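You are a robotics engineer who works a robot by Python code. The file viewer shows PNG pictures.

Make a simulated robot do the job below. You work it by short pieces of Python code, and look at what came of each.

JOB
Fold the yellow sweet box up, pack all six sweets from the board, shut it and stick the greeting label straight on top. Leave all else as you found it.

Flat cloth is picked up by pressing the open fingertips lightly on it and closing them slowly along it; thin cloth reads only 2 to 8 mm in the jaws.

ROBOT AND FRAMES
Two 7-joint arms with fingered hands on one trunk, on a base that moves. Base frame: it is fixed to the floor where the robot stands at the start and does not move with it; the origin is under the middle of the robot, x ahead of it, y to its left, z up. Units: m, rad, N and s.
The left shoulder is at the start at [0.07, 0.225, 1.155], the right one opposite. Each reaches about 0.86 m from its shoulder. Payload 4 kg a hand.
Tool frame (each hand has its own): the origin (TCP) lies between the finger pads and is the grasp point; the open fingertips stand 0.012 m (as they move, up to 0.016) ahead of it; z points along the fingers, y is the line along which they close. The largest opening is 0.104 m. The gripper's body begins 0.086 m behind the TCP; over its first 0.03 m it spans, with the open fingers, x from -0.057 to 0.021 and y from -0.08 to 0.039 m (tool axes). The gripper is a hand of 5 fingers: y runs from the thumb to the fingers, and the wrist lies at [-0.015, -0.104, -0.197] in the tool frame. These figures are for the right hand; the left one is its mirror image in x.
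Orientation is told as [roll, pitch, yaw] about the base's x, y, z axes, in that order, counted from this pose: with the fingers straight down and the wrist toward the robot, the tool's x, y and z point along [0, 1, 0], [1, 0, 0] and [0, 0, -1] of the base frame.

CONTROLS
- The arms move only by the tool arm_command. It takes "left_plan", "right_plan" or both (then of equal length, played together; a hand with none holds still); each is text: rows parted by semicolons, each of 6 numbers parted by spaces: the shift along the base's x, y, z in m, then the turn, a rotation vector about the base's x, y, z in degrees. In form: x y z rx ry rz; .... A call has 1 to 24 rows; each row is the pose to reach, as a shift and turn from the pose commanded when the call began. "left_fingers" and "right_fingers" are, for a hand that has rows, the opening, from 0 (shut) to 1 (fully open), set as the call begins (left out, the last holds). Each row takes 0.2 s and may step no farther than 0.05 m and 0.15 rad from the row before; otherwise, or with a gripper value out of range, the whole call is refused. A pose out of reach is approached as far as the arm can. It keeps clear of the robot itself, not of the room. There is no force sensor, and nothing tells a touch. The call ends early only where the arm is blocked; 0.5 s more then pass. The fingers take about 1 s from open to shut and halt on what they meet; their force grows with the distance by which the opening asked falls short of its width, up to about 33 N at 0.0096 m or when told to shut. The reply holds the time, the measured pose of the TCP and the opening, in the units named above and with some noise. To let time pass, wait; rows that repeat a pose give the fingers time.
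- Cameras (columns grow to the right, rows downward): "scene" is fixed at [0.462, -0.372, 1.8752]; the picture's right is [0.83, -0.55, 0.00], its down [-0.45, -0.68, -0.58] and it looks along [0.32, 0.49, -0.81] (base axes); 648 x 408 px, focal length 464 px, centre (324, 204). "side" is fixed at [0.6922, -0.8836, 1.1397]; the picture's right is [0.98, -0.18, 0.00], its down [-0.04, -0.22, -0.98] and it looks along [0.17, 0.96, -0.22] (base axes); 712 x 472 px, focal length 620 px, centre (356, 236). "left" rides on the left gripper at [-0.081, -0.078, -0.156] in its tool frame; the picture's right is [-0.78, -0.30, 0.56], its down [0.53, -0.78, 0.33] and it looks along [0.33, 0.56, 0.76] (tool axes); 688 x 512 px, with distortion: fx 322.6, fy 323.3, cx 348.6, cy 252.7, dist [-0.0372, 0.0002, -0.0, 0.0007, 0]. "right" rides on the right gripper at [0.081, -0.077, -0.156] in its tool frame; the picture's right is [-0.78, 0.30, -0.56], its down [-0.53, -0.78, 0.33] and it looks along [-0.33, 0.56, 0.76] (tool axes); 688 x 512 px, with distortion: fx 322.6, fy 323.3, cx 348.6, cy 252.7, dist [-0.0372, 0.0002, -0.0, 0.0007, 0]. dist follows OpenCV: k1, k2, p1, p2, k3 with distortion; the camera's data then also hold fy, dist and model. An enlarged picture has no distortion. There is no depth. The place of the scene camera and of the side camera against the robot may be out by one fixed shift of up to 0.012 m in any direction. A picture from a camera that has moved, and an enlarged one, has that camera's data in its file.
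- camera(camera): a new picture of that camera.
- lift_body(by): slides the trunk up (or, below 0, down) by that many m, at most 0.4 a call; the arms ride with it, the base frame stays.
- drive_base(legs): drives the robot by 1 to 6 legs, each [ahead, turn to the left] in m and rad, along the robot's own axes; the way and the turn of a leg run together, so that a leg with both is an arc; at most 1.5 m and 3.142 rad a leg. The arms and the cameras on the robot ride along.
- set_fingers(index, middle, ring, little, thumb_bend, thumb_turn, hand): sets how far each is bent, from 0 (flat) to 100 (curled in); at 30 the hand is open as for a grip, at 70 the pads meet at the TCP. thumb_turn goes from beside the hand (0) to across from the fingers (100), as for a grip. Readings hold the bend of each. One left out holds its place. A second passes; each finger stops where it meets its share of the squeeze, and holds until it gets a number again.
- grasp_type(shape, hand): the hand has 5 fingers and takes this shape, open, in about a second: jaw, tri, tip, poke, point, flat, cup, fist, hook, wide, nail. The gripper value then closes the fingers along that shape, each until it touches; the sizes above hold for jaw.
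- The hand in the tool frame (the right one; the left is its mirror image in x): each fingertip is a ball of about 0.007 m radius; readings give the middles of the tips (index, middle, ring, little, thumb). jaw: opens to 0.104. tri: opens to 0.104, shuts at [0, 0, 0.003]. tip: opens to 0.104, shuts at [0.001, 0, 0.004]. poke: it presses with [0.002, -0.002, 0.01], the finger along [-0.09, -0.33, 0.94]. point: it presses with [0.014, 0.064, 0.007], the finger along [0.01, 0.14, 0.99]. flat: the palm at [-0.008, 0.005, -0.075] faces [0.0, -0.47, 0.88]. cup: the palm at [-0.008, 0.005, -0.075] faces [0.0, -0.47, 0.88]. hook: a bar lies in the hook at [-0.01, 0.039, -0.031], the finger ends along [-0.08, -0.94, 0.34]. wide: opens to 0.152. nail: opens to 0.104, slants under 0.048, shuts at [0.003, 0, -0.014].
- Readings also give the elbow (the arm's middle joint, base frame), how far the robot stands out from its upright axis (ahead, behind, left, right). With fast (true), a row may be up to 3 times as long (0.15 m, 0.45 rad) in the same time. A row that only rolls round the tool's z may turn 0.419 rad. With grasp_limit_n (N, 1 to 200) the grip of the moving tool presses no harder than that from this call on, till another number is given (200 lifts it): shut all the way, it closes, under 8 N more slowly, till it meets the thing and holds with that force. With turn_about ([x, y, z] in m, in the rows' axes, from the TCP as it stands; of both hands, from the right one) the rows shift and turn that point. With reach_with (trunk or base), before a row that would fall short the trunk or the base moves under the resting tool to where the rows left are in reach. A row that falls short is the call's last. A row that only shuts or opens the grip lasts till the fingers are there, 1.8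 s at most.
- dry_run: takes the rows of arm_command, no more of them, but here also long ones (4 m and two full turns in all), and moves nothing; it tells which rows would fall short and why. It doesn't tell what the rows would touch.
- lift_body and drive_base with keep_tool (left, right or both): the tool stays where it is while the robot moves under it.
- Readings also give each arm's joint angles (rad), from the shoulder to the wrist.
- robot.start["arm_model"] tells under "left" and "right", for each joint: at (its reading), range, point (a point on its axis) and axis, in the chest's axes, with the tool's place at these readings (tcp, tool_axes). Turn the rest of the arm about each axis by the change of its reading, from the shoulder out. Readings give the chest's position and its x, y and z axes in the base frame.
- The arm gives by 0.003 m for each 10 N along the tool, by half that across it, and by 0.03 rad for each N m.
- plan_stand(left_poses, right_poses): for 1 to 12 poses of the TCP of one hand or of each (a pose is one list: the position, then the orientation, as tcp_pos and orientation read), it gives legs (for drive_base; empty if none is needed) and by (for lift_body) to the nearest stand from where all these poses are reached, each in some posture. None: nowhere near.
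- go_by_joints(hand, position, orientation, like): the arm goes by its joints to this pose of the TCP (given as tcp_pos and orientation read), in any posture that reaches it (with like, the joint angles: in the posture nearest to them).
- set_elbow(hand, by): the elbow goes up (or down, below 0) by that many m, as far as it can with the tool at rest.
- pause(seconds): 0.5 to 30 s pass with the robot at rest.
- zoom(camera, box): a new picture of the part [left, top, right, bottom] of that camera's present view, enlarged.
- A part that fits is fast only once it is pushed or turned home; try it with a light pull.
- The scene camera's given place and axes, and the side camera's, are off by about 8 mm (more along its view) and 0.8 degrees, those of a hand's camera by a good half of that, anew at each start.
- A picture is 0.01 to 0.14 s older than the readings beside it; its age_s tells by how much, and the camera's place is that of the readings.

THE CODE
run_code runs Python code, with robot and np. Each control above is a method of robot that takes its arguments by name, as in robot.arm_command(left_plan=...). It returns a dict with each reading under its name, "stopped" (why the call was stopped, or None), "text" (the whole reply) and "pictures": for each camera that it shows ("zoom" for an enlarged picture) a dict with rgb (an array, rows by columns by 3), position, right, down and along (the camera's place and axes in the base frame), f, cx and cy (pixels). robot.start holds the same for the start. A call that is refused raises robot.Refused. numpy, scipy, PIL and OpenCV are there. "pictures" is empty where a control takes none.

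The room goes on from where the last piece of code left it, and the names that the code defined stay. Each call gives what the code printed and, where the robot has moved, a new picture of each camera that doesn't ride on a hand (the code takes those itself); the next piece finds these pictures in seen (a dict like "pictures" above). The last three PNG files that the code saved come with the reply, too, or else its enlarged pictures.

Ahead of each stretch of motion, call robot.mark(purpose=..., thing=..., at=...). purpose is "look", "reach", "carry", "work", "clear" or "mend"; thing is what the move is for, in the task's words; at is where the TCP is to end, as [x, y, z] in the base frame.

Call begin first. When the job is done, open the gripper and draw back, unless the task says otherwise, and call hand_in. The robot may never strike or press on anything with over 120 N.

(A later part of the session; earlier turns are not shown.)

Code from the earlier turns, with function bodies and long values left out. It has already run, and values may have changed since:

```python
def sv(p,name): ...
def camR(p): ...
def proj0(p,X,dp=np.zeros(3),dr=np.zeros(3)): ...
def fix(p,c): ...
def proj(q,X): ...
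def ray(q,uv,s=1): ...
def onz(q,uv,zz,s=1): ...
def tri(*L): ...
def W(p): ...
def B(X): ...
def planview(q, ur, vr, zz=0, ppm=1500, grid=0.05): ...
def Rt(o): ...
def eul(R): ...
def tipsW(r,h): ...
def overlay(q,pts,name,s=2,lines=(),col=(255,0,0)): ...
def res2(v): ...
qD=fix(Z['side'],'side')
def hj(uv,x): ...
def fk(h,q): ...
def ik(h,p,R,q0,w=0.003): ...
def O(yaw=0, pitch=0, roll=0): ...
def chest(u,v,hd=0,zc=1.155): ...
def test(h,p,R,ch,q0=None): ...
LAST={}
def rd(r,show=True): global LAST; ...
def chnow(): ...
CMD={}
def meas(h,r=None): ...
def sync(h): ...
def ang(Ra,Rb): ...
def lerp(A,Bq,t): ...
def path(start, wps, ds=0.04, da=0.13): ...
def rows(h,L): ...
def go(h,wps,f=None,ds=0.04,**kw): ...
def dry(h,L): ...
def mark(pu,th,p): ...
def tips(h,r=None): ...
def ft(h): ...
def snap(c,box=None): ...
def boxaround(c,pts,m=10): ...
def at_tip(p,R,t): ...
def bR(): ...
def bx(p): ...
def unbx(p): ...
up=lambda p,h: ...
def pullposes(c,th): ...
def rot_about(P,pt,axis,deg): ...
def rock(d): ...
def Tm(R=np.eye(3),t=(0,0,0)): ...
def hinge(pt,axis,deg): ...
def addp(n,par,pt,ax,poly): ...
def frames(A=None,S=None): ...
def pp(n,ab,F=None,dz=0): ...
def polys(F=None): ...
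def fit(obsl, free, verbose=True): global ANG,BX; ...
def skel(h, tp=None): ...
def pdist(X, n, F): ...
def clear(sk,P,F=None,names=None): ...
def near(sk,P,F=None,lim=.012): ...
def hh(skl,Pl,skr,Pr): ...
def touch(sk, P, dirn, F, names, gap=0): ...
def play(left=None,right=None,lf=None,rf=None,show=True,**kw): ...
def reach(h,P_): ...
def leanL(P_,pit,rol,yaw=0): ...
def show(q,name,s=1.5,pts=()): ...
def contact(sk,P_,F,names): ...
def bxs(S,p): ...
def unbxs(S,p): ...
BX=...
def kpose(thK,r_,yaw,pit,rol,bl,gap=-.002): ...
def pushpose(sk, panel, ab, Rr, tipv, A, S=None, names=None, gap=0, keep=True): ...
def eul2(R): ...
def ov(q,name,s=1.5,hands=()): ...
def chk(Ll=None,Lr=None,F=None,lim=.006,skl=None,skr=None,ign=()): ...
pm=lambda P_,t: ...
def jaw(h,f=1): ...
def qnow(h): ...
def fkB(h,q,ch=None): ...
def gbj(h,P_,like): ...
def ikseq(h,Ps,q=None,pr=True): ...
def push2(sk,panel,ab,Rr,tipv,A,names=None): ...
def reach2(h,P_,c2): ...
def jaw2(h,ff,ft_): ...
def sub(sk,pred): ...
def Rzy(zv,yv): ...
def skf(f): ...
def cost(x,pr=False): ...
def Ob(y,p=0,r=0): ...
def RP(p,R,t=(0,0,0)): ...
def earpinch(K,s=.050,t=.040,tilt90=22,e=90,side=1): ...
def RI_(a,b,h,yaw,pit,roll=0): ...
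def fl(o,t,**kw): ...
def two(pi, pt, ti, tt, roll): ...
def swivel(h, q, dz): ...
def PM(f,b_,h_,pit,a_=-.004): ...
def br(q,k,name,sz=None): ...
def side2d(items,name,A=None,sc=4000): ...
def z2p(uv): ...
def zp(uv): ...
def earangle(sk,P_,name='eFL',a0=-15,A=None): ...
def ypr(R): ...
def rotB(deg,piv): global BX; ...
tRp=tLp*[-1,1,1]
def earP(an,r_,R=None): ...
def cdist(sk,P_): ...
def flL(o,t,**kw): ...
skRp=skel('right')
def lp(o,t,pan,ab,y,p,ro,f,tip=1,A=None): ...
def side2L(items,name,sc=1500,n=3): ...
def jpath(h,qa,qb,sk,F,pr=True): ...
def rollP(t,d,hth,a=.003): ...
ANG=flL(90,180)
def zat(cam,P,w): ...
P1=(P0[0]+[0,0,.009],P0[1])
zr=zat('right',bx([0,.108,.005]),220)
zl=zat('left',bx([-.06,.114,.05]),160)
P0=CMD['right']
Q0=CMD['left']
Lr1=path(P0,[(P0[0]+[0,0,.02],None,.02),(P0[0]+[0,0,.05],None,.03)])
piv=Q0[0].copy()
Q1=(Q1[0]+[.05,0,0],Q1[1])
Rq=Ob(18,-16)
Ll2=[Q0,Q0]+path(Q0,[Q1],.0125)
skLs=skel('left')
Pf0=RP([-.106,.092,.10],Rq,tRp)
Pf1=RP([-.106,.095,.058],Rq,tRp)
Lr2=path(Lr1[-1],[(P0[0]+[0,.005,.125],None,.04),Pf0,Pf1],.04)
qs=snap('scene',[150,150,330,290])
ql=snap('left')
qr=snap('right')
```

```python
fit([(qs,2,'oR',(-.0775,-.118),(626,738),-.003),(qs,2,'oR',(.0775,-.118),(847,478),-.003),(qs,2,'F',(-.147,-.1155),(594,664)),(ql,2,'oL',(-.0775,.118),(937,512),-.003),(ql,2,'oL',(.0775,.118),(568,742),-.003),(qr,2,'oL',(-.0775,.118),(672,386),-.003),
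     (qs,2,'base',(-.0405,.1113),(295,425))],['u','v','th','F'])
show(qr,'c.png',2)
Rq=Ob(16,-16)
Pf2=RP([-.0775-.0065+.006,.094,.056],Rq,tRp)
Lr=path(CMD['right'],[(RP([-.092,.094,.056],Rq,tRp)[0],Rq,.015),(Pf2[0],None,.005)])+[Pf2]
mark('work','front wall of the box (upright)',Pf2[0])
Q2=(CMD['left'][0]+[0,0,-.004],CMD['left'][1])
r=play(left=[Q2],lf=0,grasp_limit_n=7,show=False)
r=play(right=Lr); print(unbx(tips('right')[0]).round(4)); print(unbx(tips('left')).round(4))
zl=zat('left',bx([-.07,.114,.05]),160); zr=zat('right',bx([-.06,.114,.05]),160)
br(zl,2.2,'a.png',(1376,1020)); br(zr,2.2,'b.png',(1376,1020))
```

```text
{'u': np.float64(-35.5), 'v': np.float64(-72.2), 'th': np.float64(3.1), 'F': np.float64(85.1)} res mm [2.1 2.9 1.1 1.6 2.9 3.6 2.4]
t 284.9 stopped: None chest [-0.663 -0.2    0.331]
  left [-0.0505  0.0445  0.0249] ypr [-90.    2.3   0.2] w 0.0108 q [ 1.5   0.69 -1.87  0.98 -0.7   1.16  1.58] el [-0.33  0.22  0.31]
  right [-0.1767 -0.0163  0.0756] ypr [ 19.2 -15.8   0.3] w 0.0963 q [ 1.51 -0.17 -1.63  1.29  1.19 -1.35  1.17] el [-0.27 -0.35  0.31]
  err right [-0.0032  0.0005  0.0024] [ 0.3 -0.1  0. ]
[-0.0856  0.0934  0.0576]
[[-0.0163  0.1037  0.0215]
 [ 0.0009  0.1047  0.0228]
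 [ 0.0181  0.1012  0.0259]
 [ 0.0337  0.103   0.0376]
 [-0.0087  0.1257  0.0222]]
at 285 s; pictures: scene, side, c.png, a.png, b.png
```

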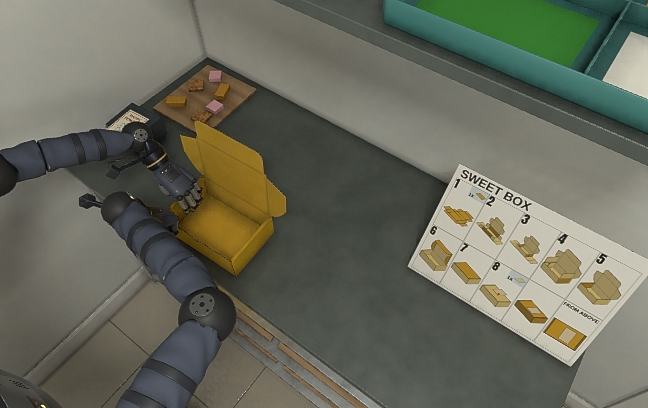

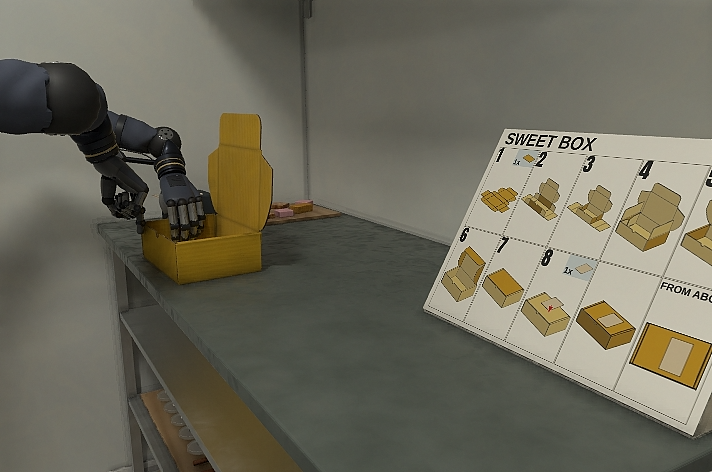

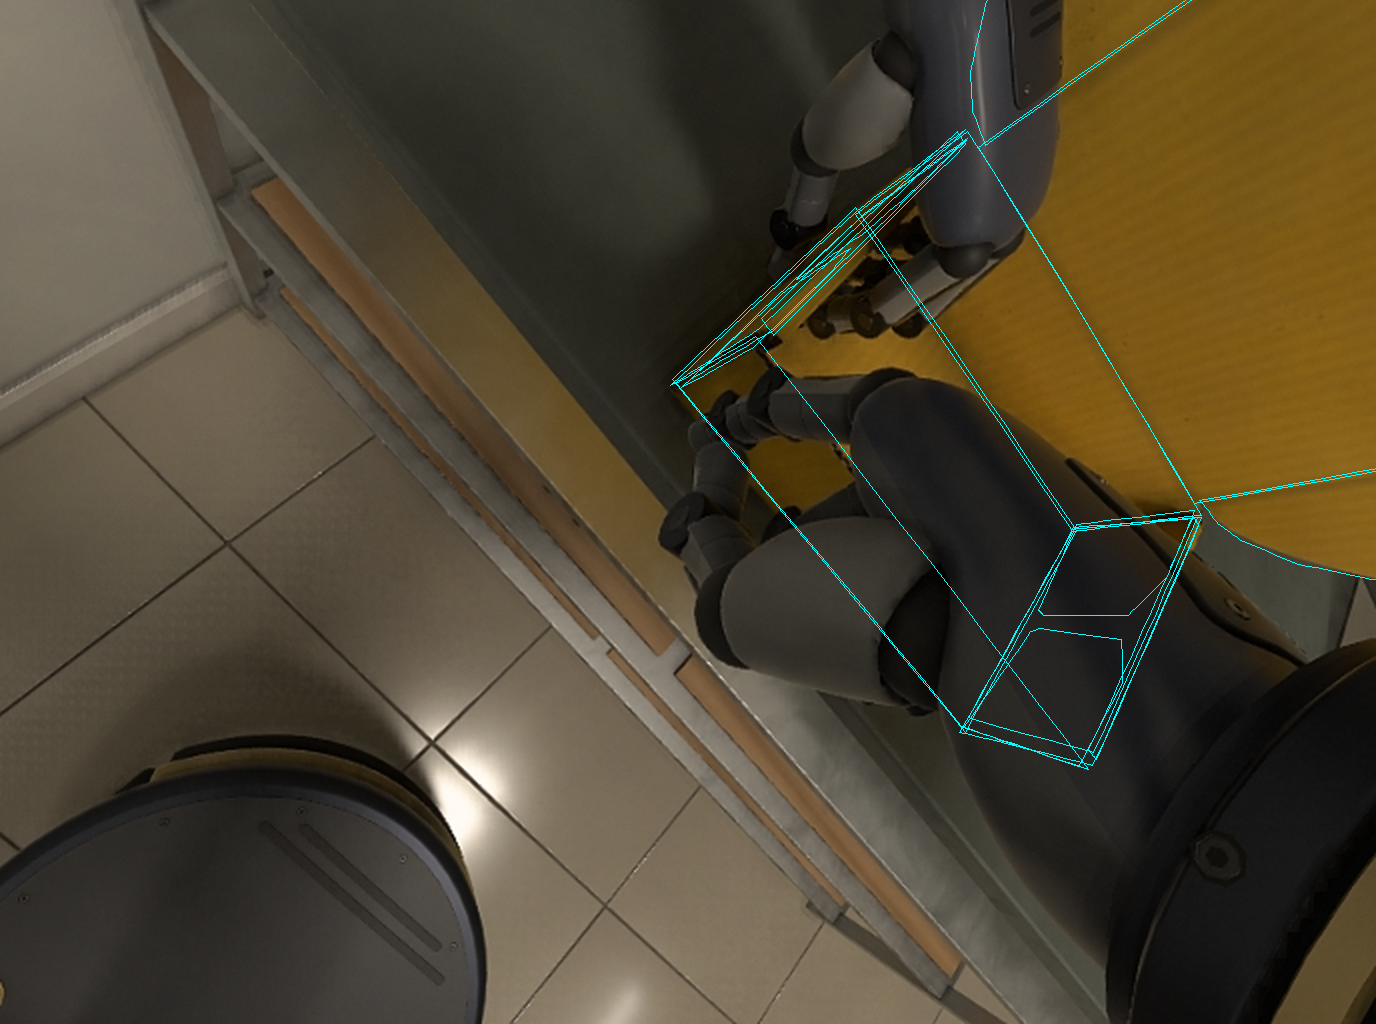

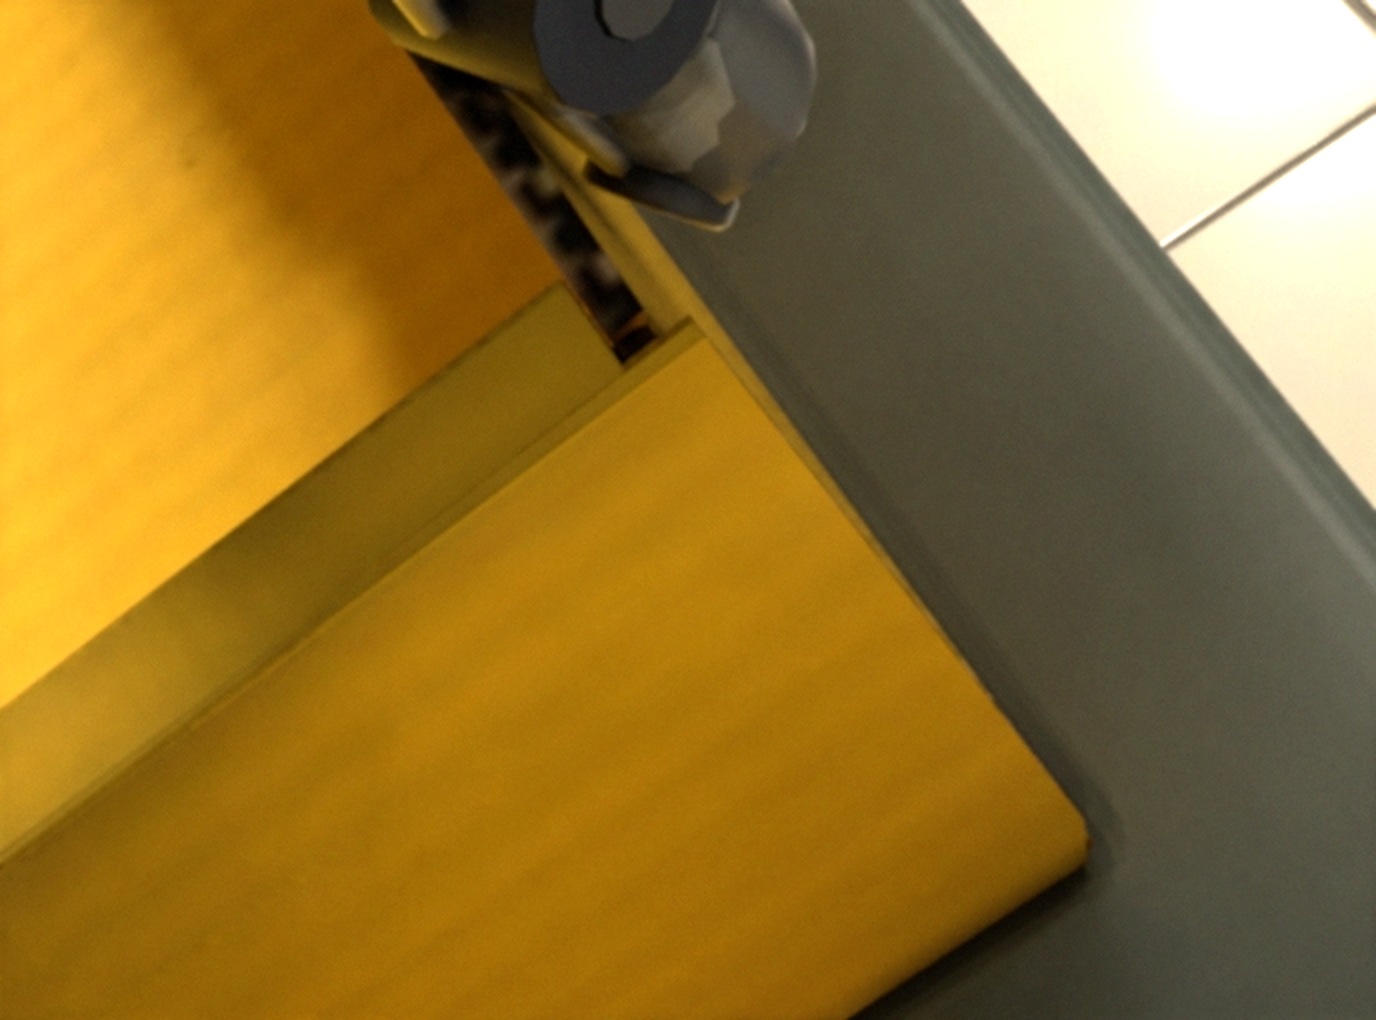

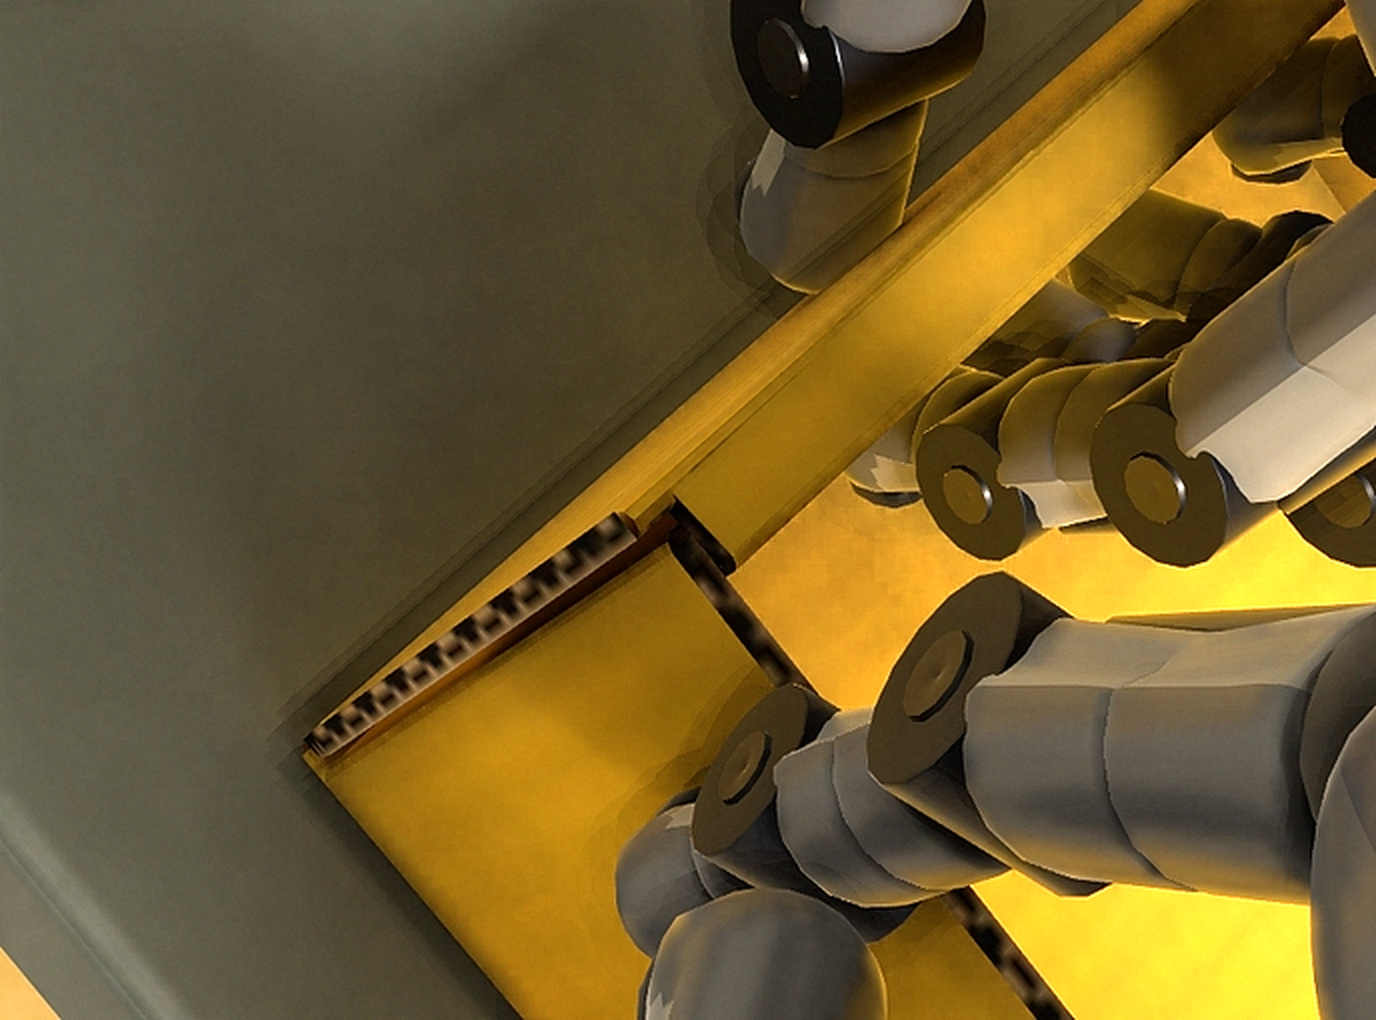

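```python
ANG['F']=90
for nm,a_,b_ in [('ridge',(565,283),(735,563)),('strip outer',(625,368),(675,496)),('bottom',(1090,845),(303,745))]:
    X,e=tri((zl,a_,2),(zr,b_,2)); print(nm,unbx(B(X)).round(4),e)
X,e=tri((zl,(565,283),2),(zr,(735,563),2)); rg=unbx(B(X)); print(unbx(B(onz(zr,(1155,187),X[2],2))).round(4))
tRp=np.array(LAST['right_fingertips'][0]); print(tRp)
```

```text
ridge [-0.0727  0.1112  0.0697] [0.0005 0.0005]
strip outer [-0.0728  0.1178  0.069 ] [0.0005 0.0005]
bottom [-0.0763  0.119  -0.0019] [0.0004 0.0004]
[-0.0171  0.1104  0.0697]
[0.0142 0.0614 0.0014]
at 285 s; pictures: none, as the robot has not moved
```

```python
qs=zat('scene',bx([-.03,.11,.02]),54); br(qs,1.8,'a.png',(1296,816))
zd=zat('side',bx([0,.114,.06]),110); br(zd,2.4,'b.png',(1424,944))
q2=zat('scene',bx([0,-.115,.05]),80); br(q2,1.6,'c.png',(1296,816))
```

```text
at 285 s; pictures: a.png, b.png, c.png
```

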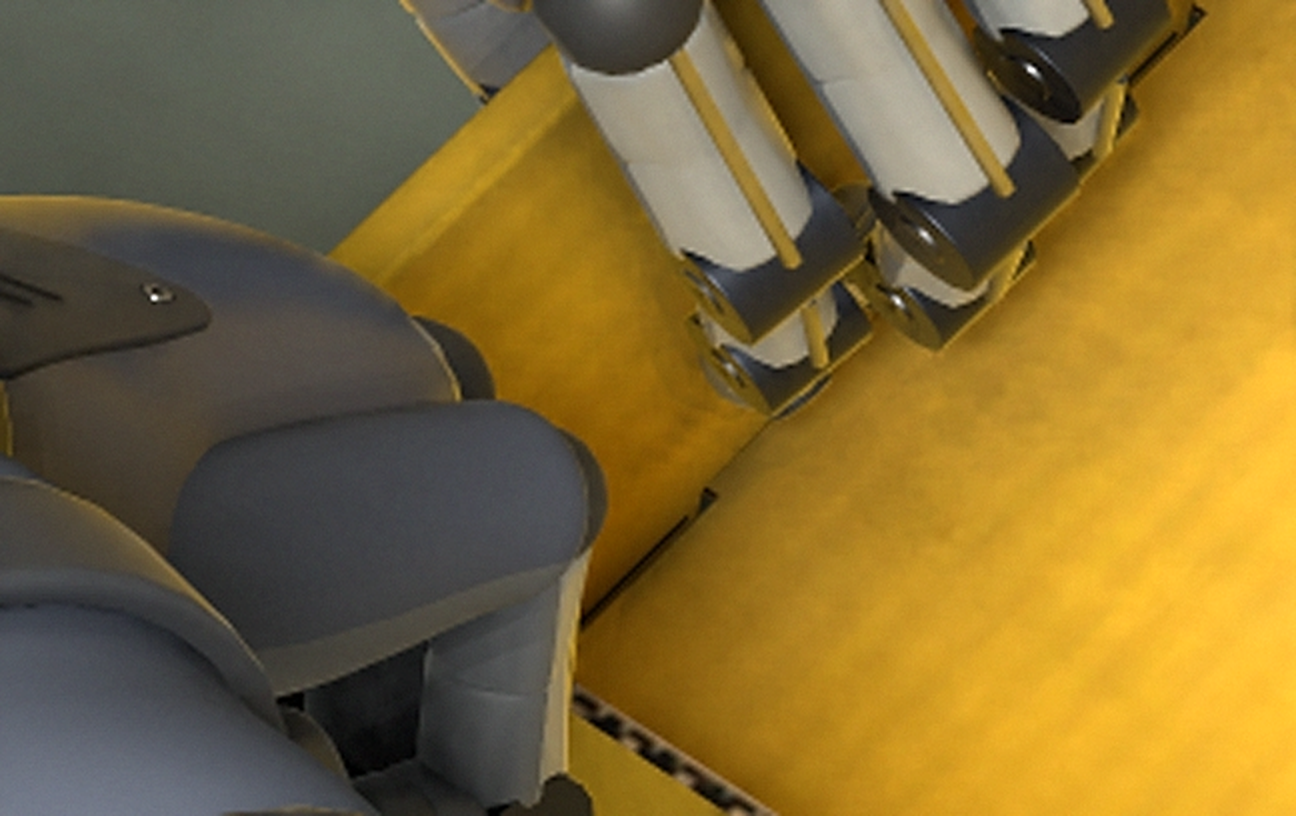

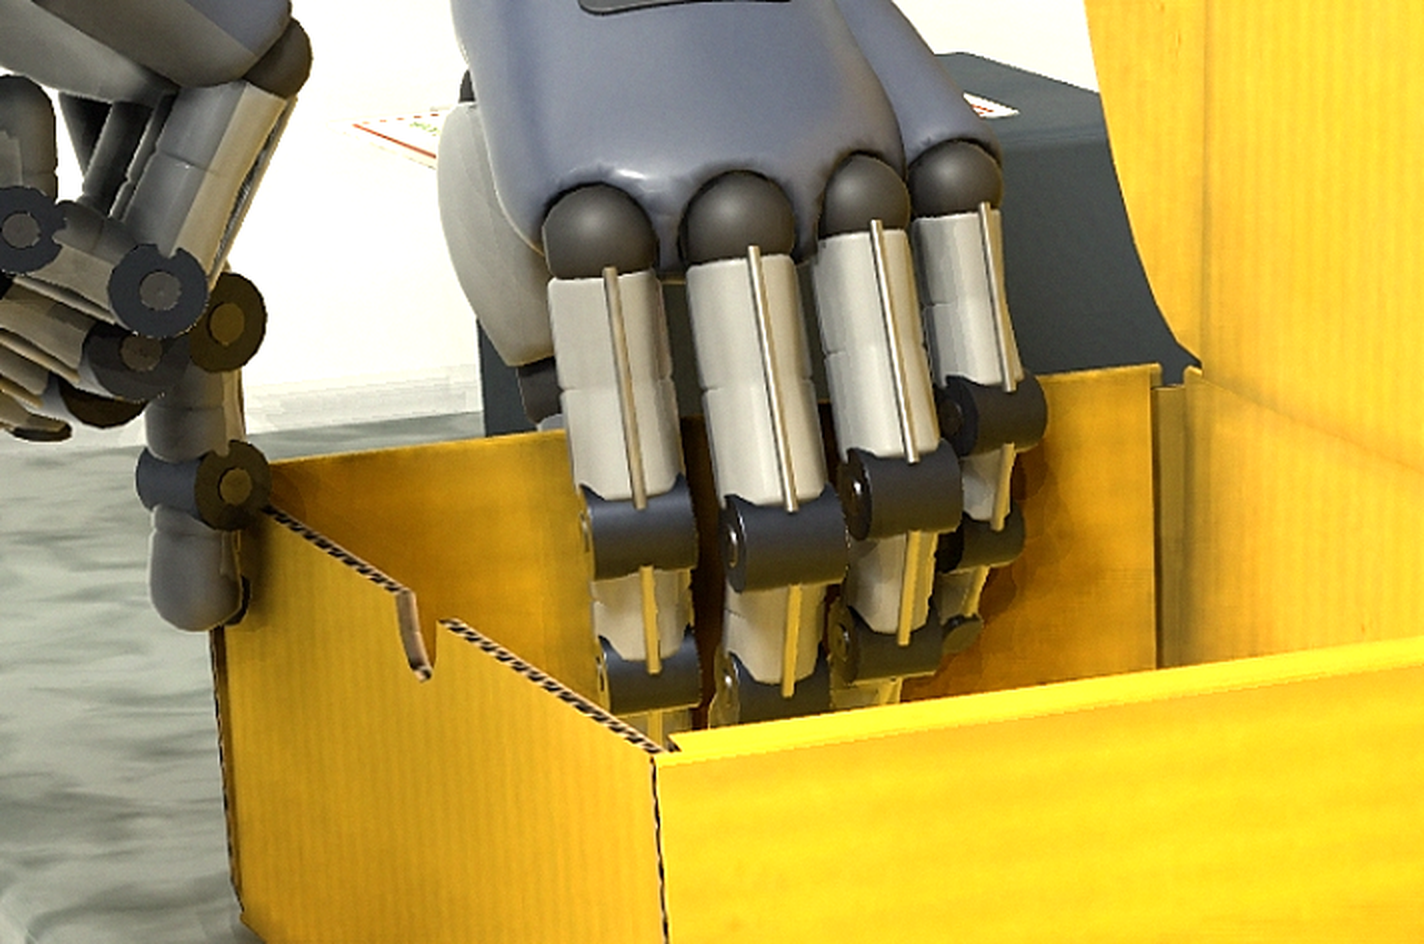

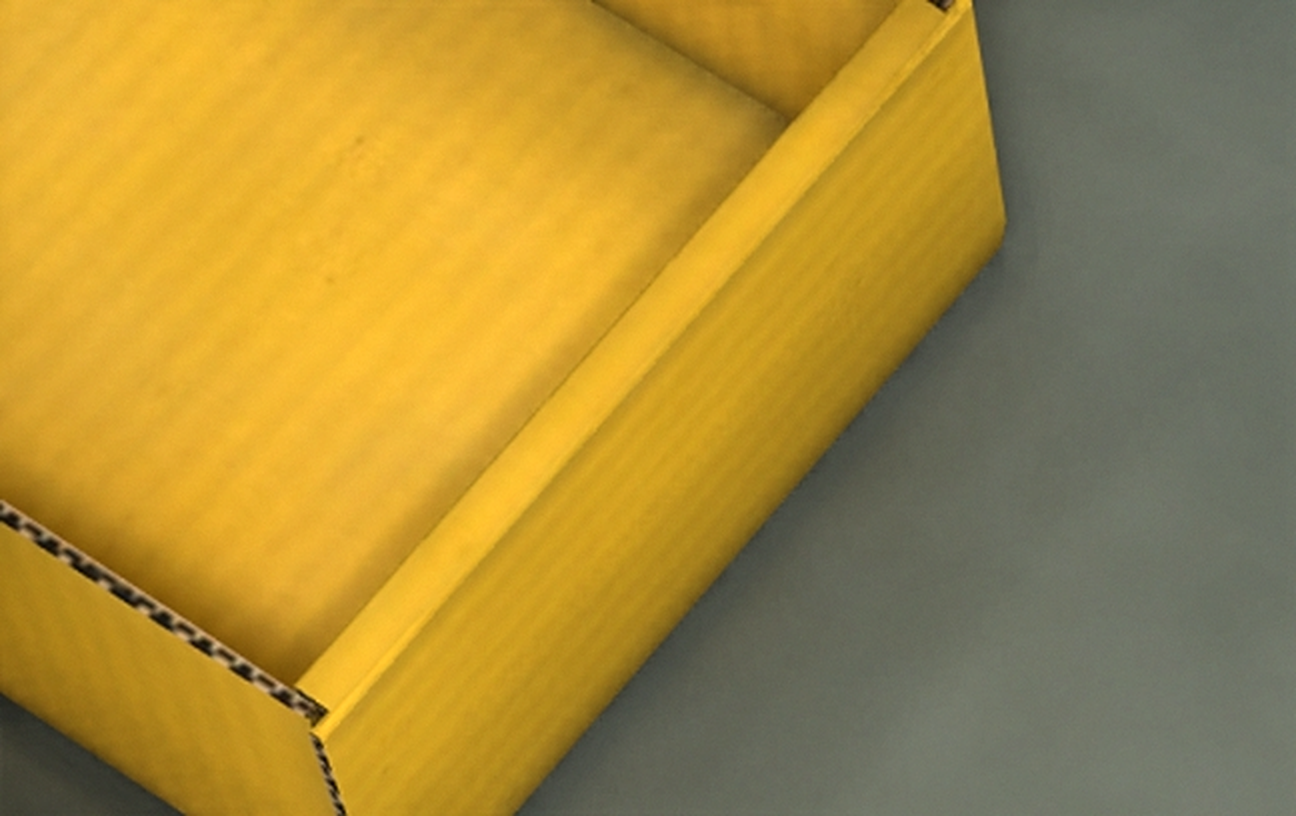

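```python
Rz=Ob(8,-18)
P0=CMD['right']
Ph=RP([-.053,.1108,.090],Rz,tRp)
Lr=path(P0,[(P0[0]+[-.012,0,.006],None,.015),(P0[0]+[-.010,.004,.036],None,.03),Ph],.025)
skRp=skel('right'); chk(None,Lr,skl=skel('left'),skr=skRp); ikseq('right',[Ph]); dry('right',Lr)
mark('reach','top of the left side wall',Ph[0])
r=play(right=Lr); print(unbx(tips('right')[0]).round(4)); ft('right')
zl=zat('left',bx([-.06,.114,.07]),160); zr=zat('right',bx([-.06,.114,.07]),120)
br(zl,2.2,'a.png',(1376,1020)); br(zr,2.2,'b.png',(1376,1020))
T=W(tips('right')[0]); print(proj(zl,T)*2,proj(zr,T)*2)
```

```text
0 L 0.584  R 0.531 {} (0.055, 'palm', 'idx2')
1 L 0.584  R 0.533 {} (0.053, 'palm', 'idx2')
2 L 0.584  R 0.535 {} (0.051, 'palm', 'idx3')
3 L 0.584  R 0.559 {} (0.032, 'palm', 'idx3')
4 L 0.584  R 0.584 {} (0.014, 'palm', 'idx2')
   [ 1.56 -0.32 -1.57  0.98  1.26 -1.42  1.12] 0.0 [-0.29 -0.3   0.33] 0.584
dry right 5 every row is in reach
t 286.4 stopped: None chest [-0.662 -0.199  0.33 ]
  left [-0.0501  0.0445  0.0244] ypr [-90.1   2.3   0. ] w 0.0121 q [ 1.5   0.69 -1.87  0.98 -0.7   1.16  1.58] el [-0.33  0.22  0.31]
  right [-0.15    0.0098  0.1092] ypr [ 11.1 -18.4   0.3] w 0.0963 q [ 1.56 -0.31 -1.55  1.    1.25 -1.44  1.13] el [-0.28 -0.31  0.33]
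  err right [-0.0015 -0.0007 -0.0011] [ 0.2  0.4 -0.1]
[-0.0525  0.1104  0.0894]
right point [29.0, 100.0, 100.0, 100.0, 99.0, 87.0] [[0.0141, 0.0632, -0.0001], [-0.0107, -0.0066, -0.0564], [-0.0254, -0.0102, -0.0619], [-0.0371, -0.0101, -0.0668], [0.0175, 0.0309, -0.0271]]
[[354.7904 382.1214]] [[948.7053 421.043 ]]
at 286 s; pictures: scene, side, a.png, b.png
```

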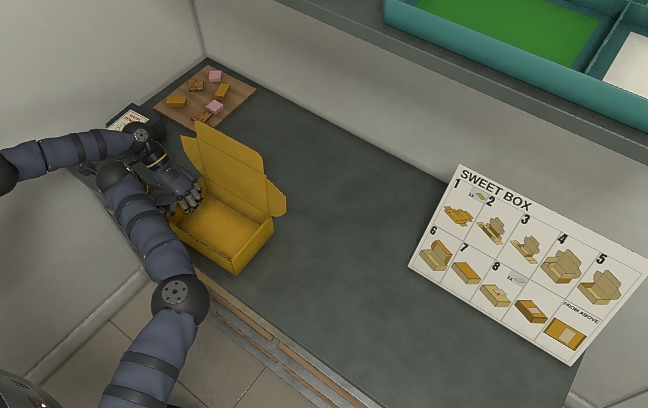

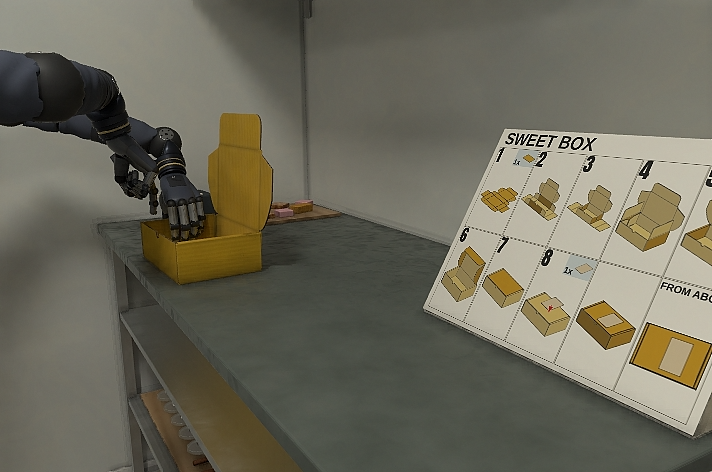

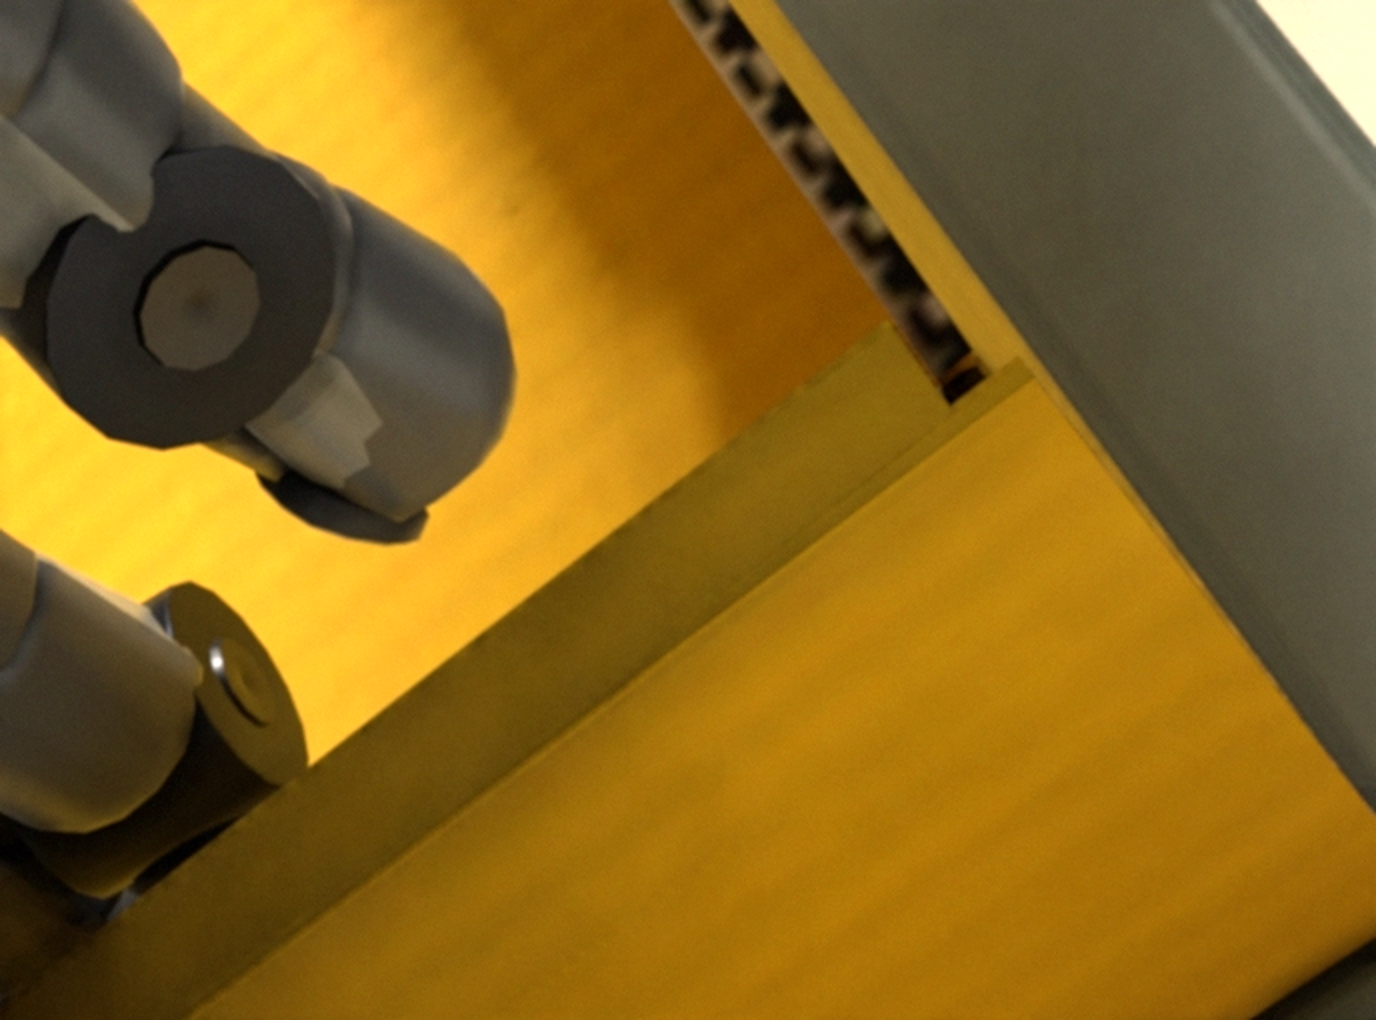

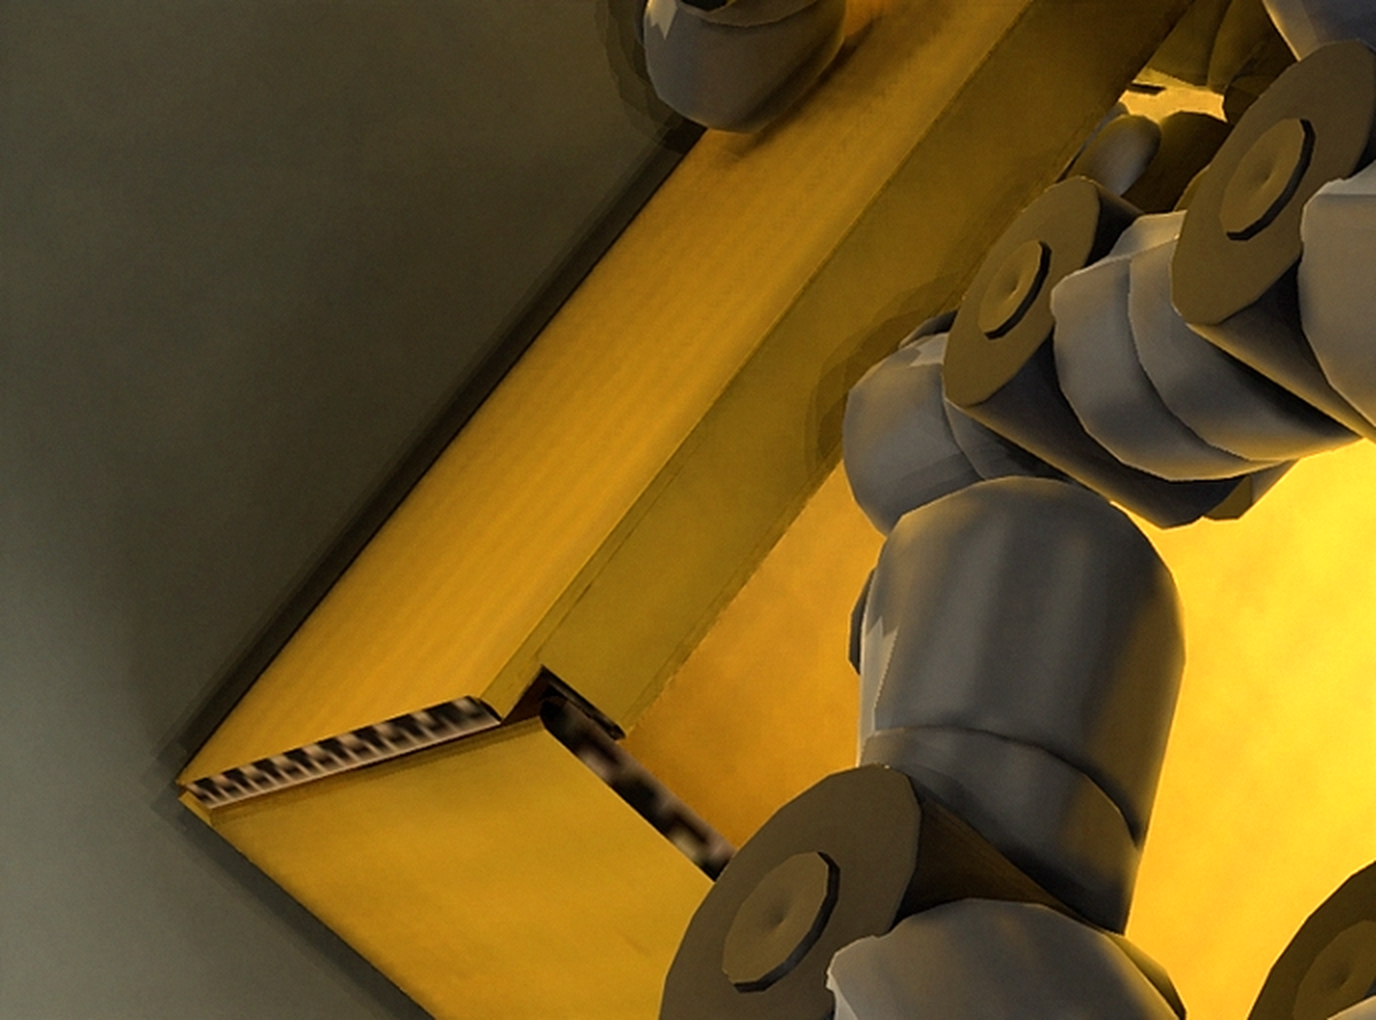

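```python
P0=CMD['right']; dB=lambda a,b,h: bR()@np.array([a,b,h])
P1=(P0[0]+dB(0,.001,-.011),P0[1]); P2=(P0[0]+dB(0,-.003,-.030),P0[1])
Lr=path(P0,[(P1[0],None,.006),(P2[0],None,.004)])+[P2]
mark('work','top of the left side wall',P2[0])
r=play(right=Lr); print(unbx(tips('right')[0]).round(4)); ft('right'); print(unbx(tips('left')).round(4))
zl=zat('left',bx([-.06,.114,.07]),160); zr=zat('right',bx([-.06,.114,.07]),120); qs=zat('scene',bx([0,.11,.02]),70)
br(zl,2.2,'a.png',(1032,765)); br(zr,2.2,'b.png',(1376,1020)); br(qs,1.8,'c.png',(1296,816))
```

```text
t 288.0 stopped: None chest [-0.665 -0.2    0.332]
  left [-0.0512  0.0451  0.0231] ypr [-90.    2.2   0.2] w 0.012 q [ 1.5   0.69 -1.87  0.98 -0.7   1.16  1.58] el [-0.33  0.22  0.31]
  right [-0.15    0.0108  0.0939] ypr [ 11.5 -15.3   1.1] w 0.0963 q [ 1.52 -0.28 -1.58  1.06  1.19 -1.38  1.18] el [-0.28 -0.32  0.31]
  err right [-0.0016  0.0033  0.0136] [ 1.6 -2.4  0.1]
[-0.0527  0.1118  0.0777]
right point [30.0, 100.0, 100.0, 100.0, 99.0, 87.0] [[0.0141, 0.062, 0.0001], [-0.0107, -0.0066, -0.0564], [-0.0254, -0.0102, -0.0619], [-0.0371, -0.0101, -0.0668], [0.0175, 0.0309, -0.0271]]
[[-0.0157  0.1057  0.0193]
 [ 0.0002  0.1053  0.021 ]
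 [ 0.0174  0.1019  0.024 ]
 [ 0.0313  0.1043  0.0356]
 [-0.0086  0.1249  0.0209]]
at 288 s; pictures: scene, side, a.png, b.png, c.png
```

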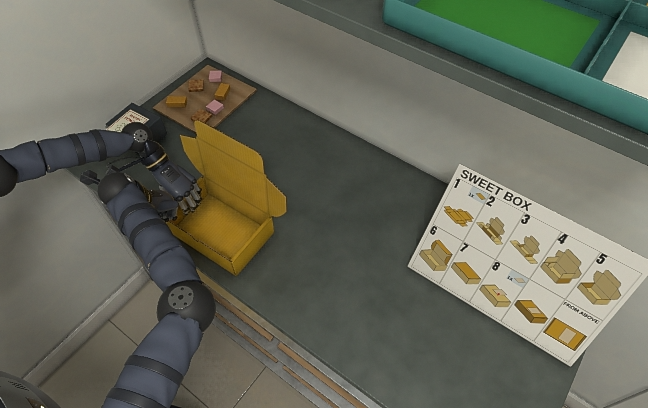

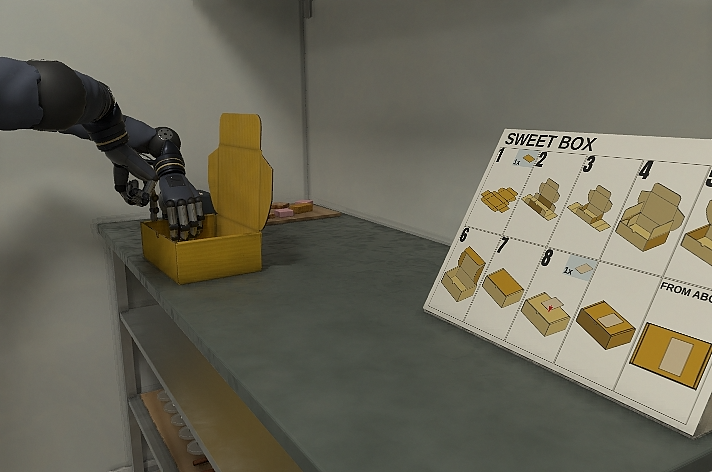

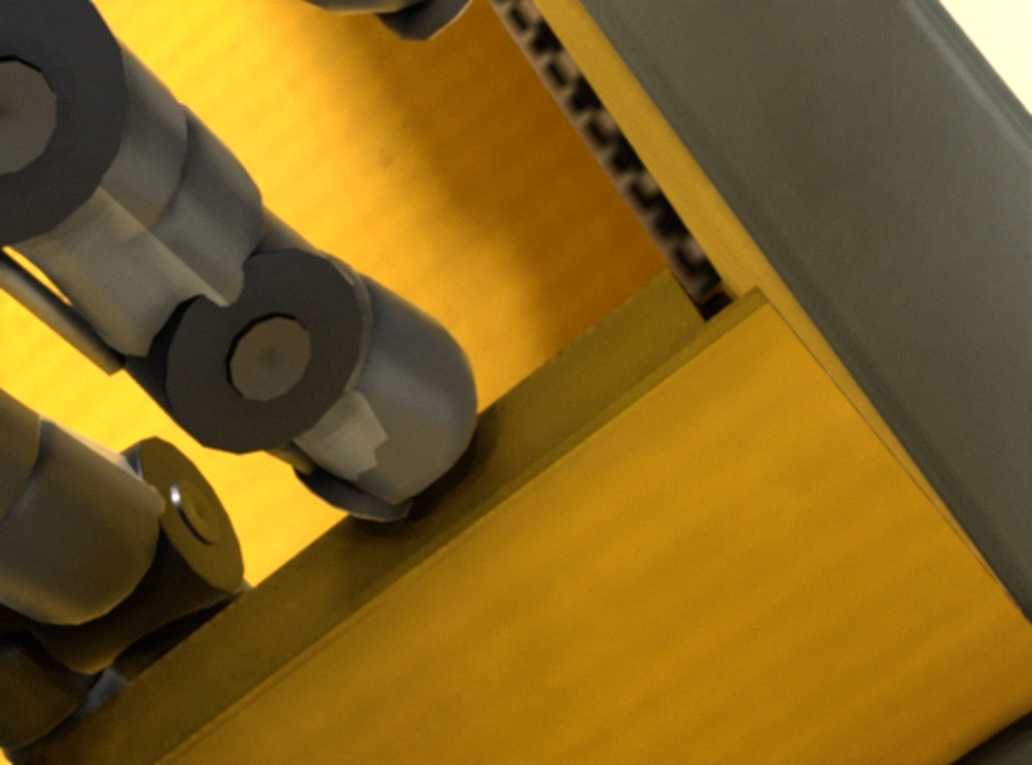

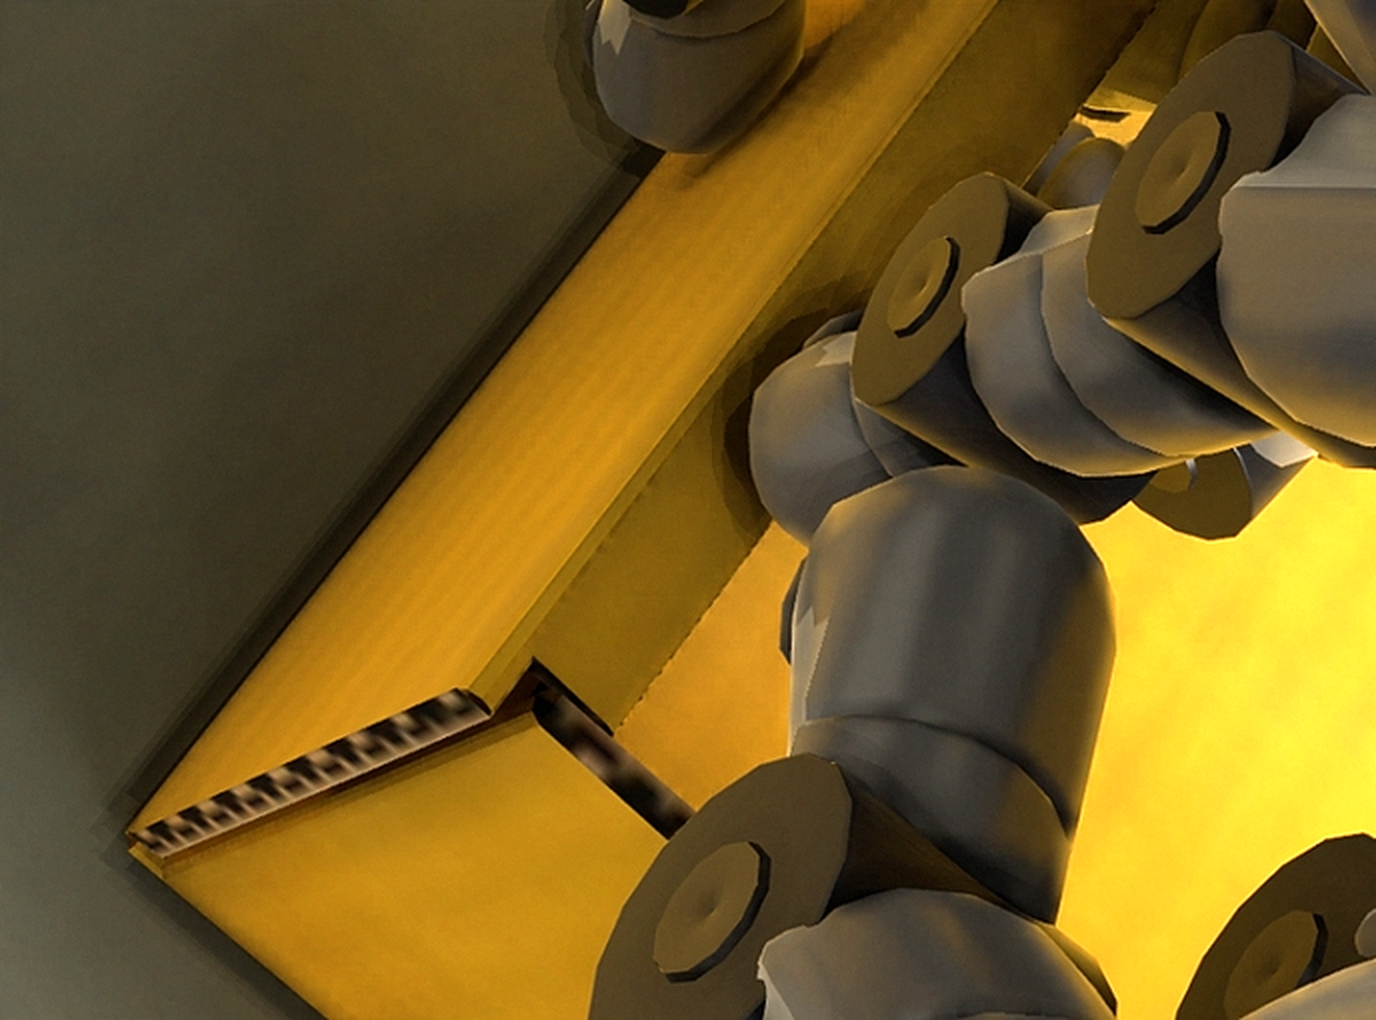

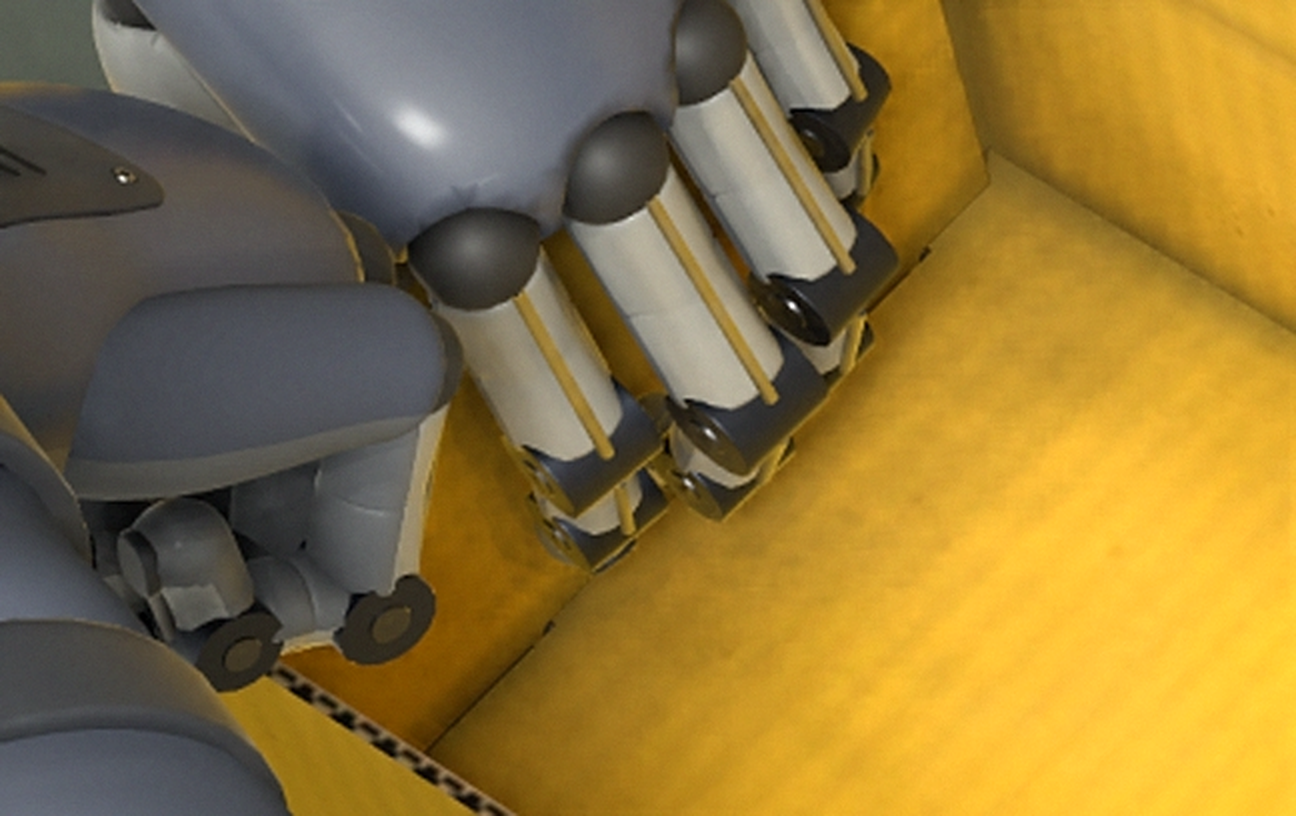

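```python
qb_=zat('scene',[.30,.32,.015],110); br(qb_,1.4,'a.png',(1296,816))
br(qD,1.8,'b.png',(qD['rgb'].shape[1]*2,qD['rgb'].shape[0]*2))
planview(qb_,(.15,.47),(.18,.47),zz=.022,ppm=3500).save('c.png')
```

```text
at 288 s; pictures: a.png, b.png, c.png
```

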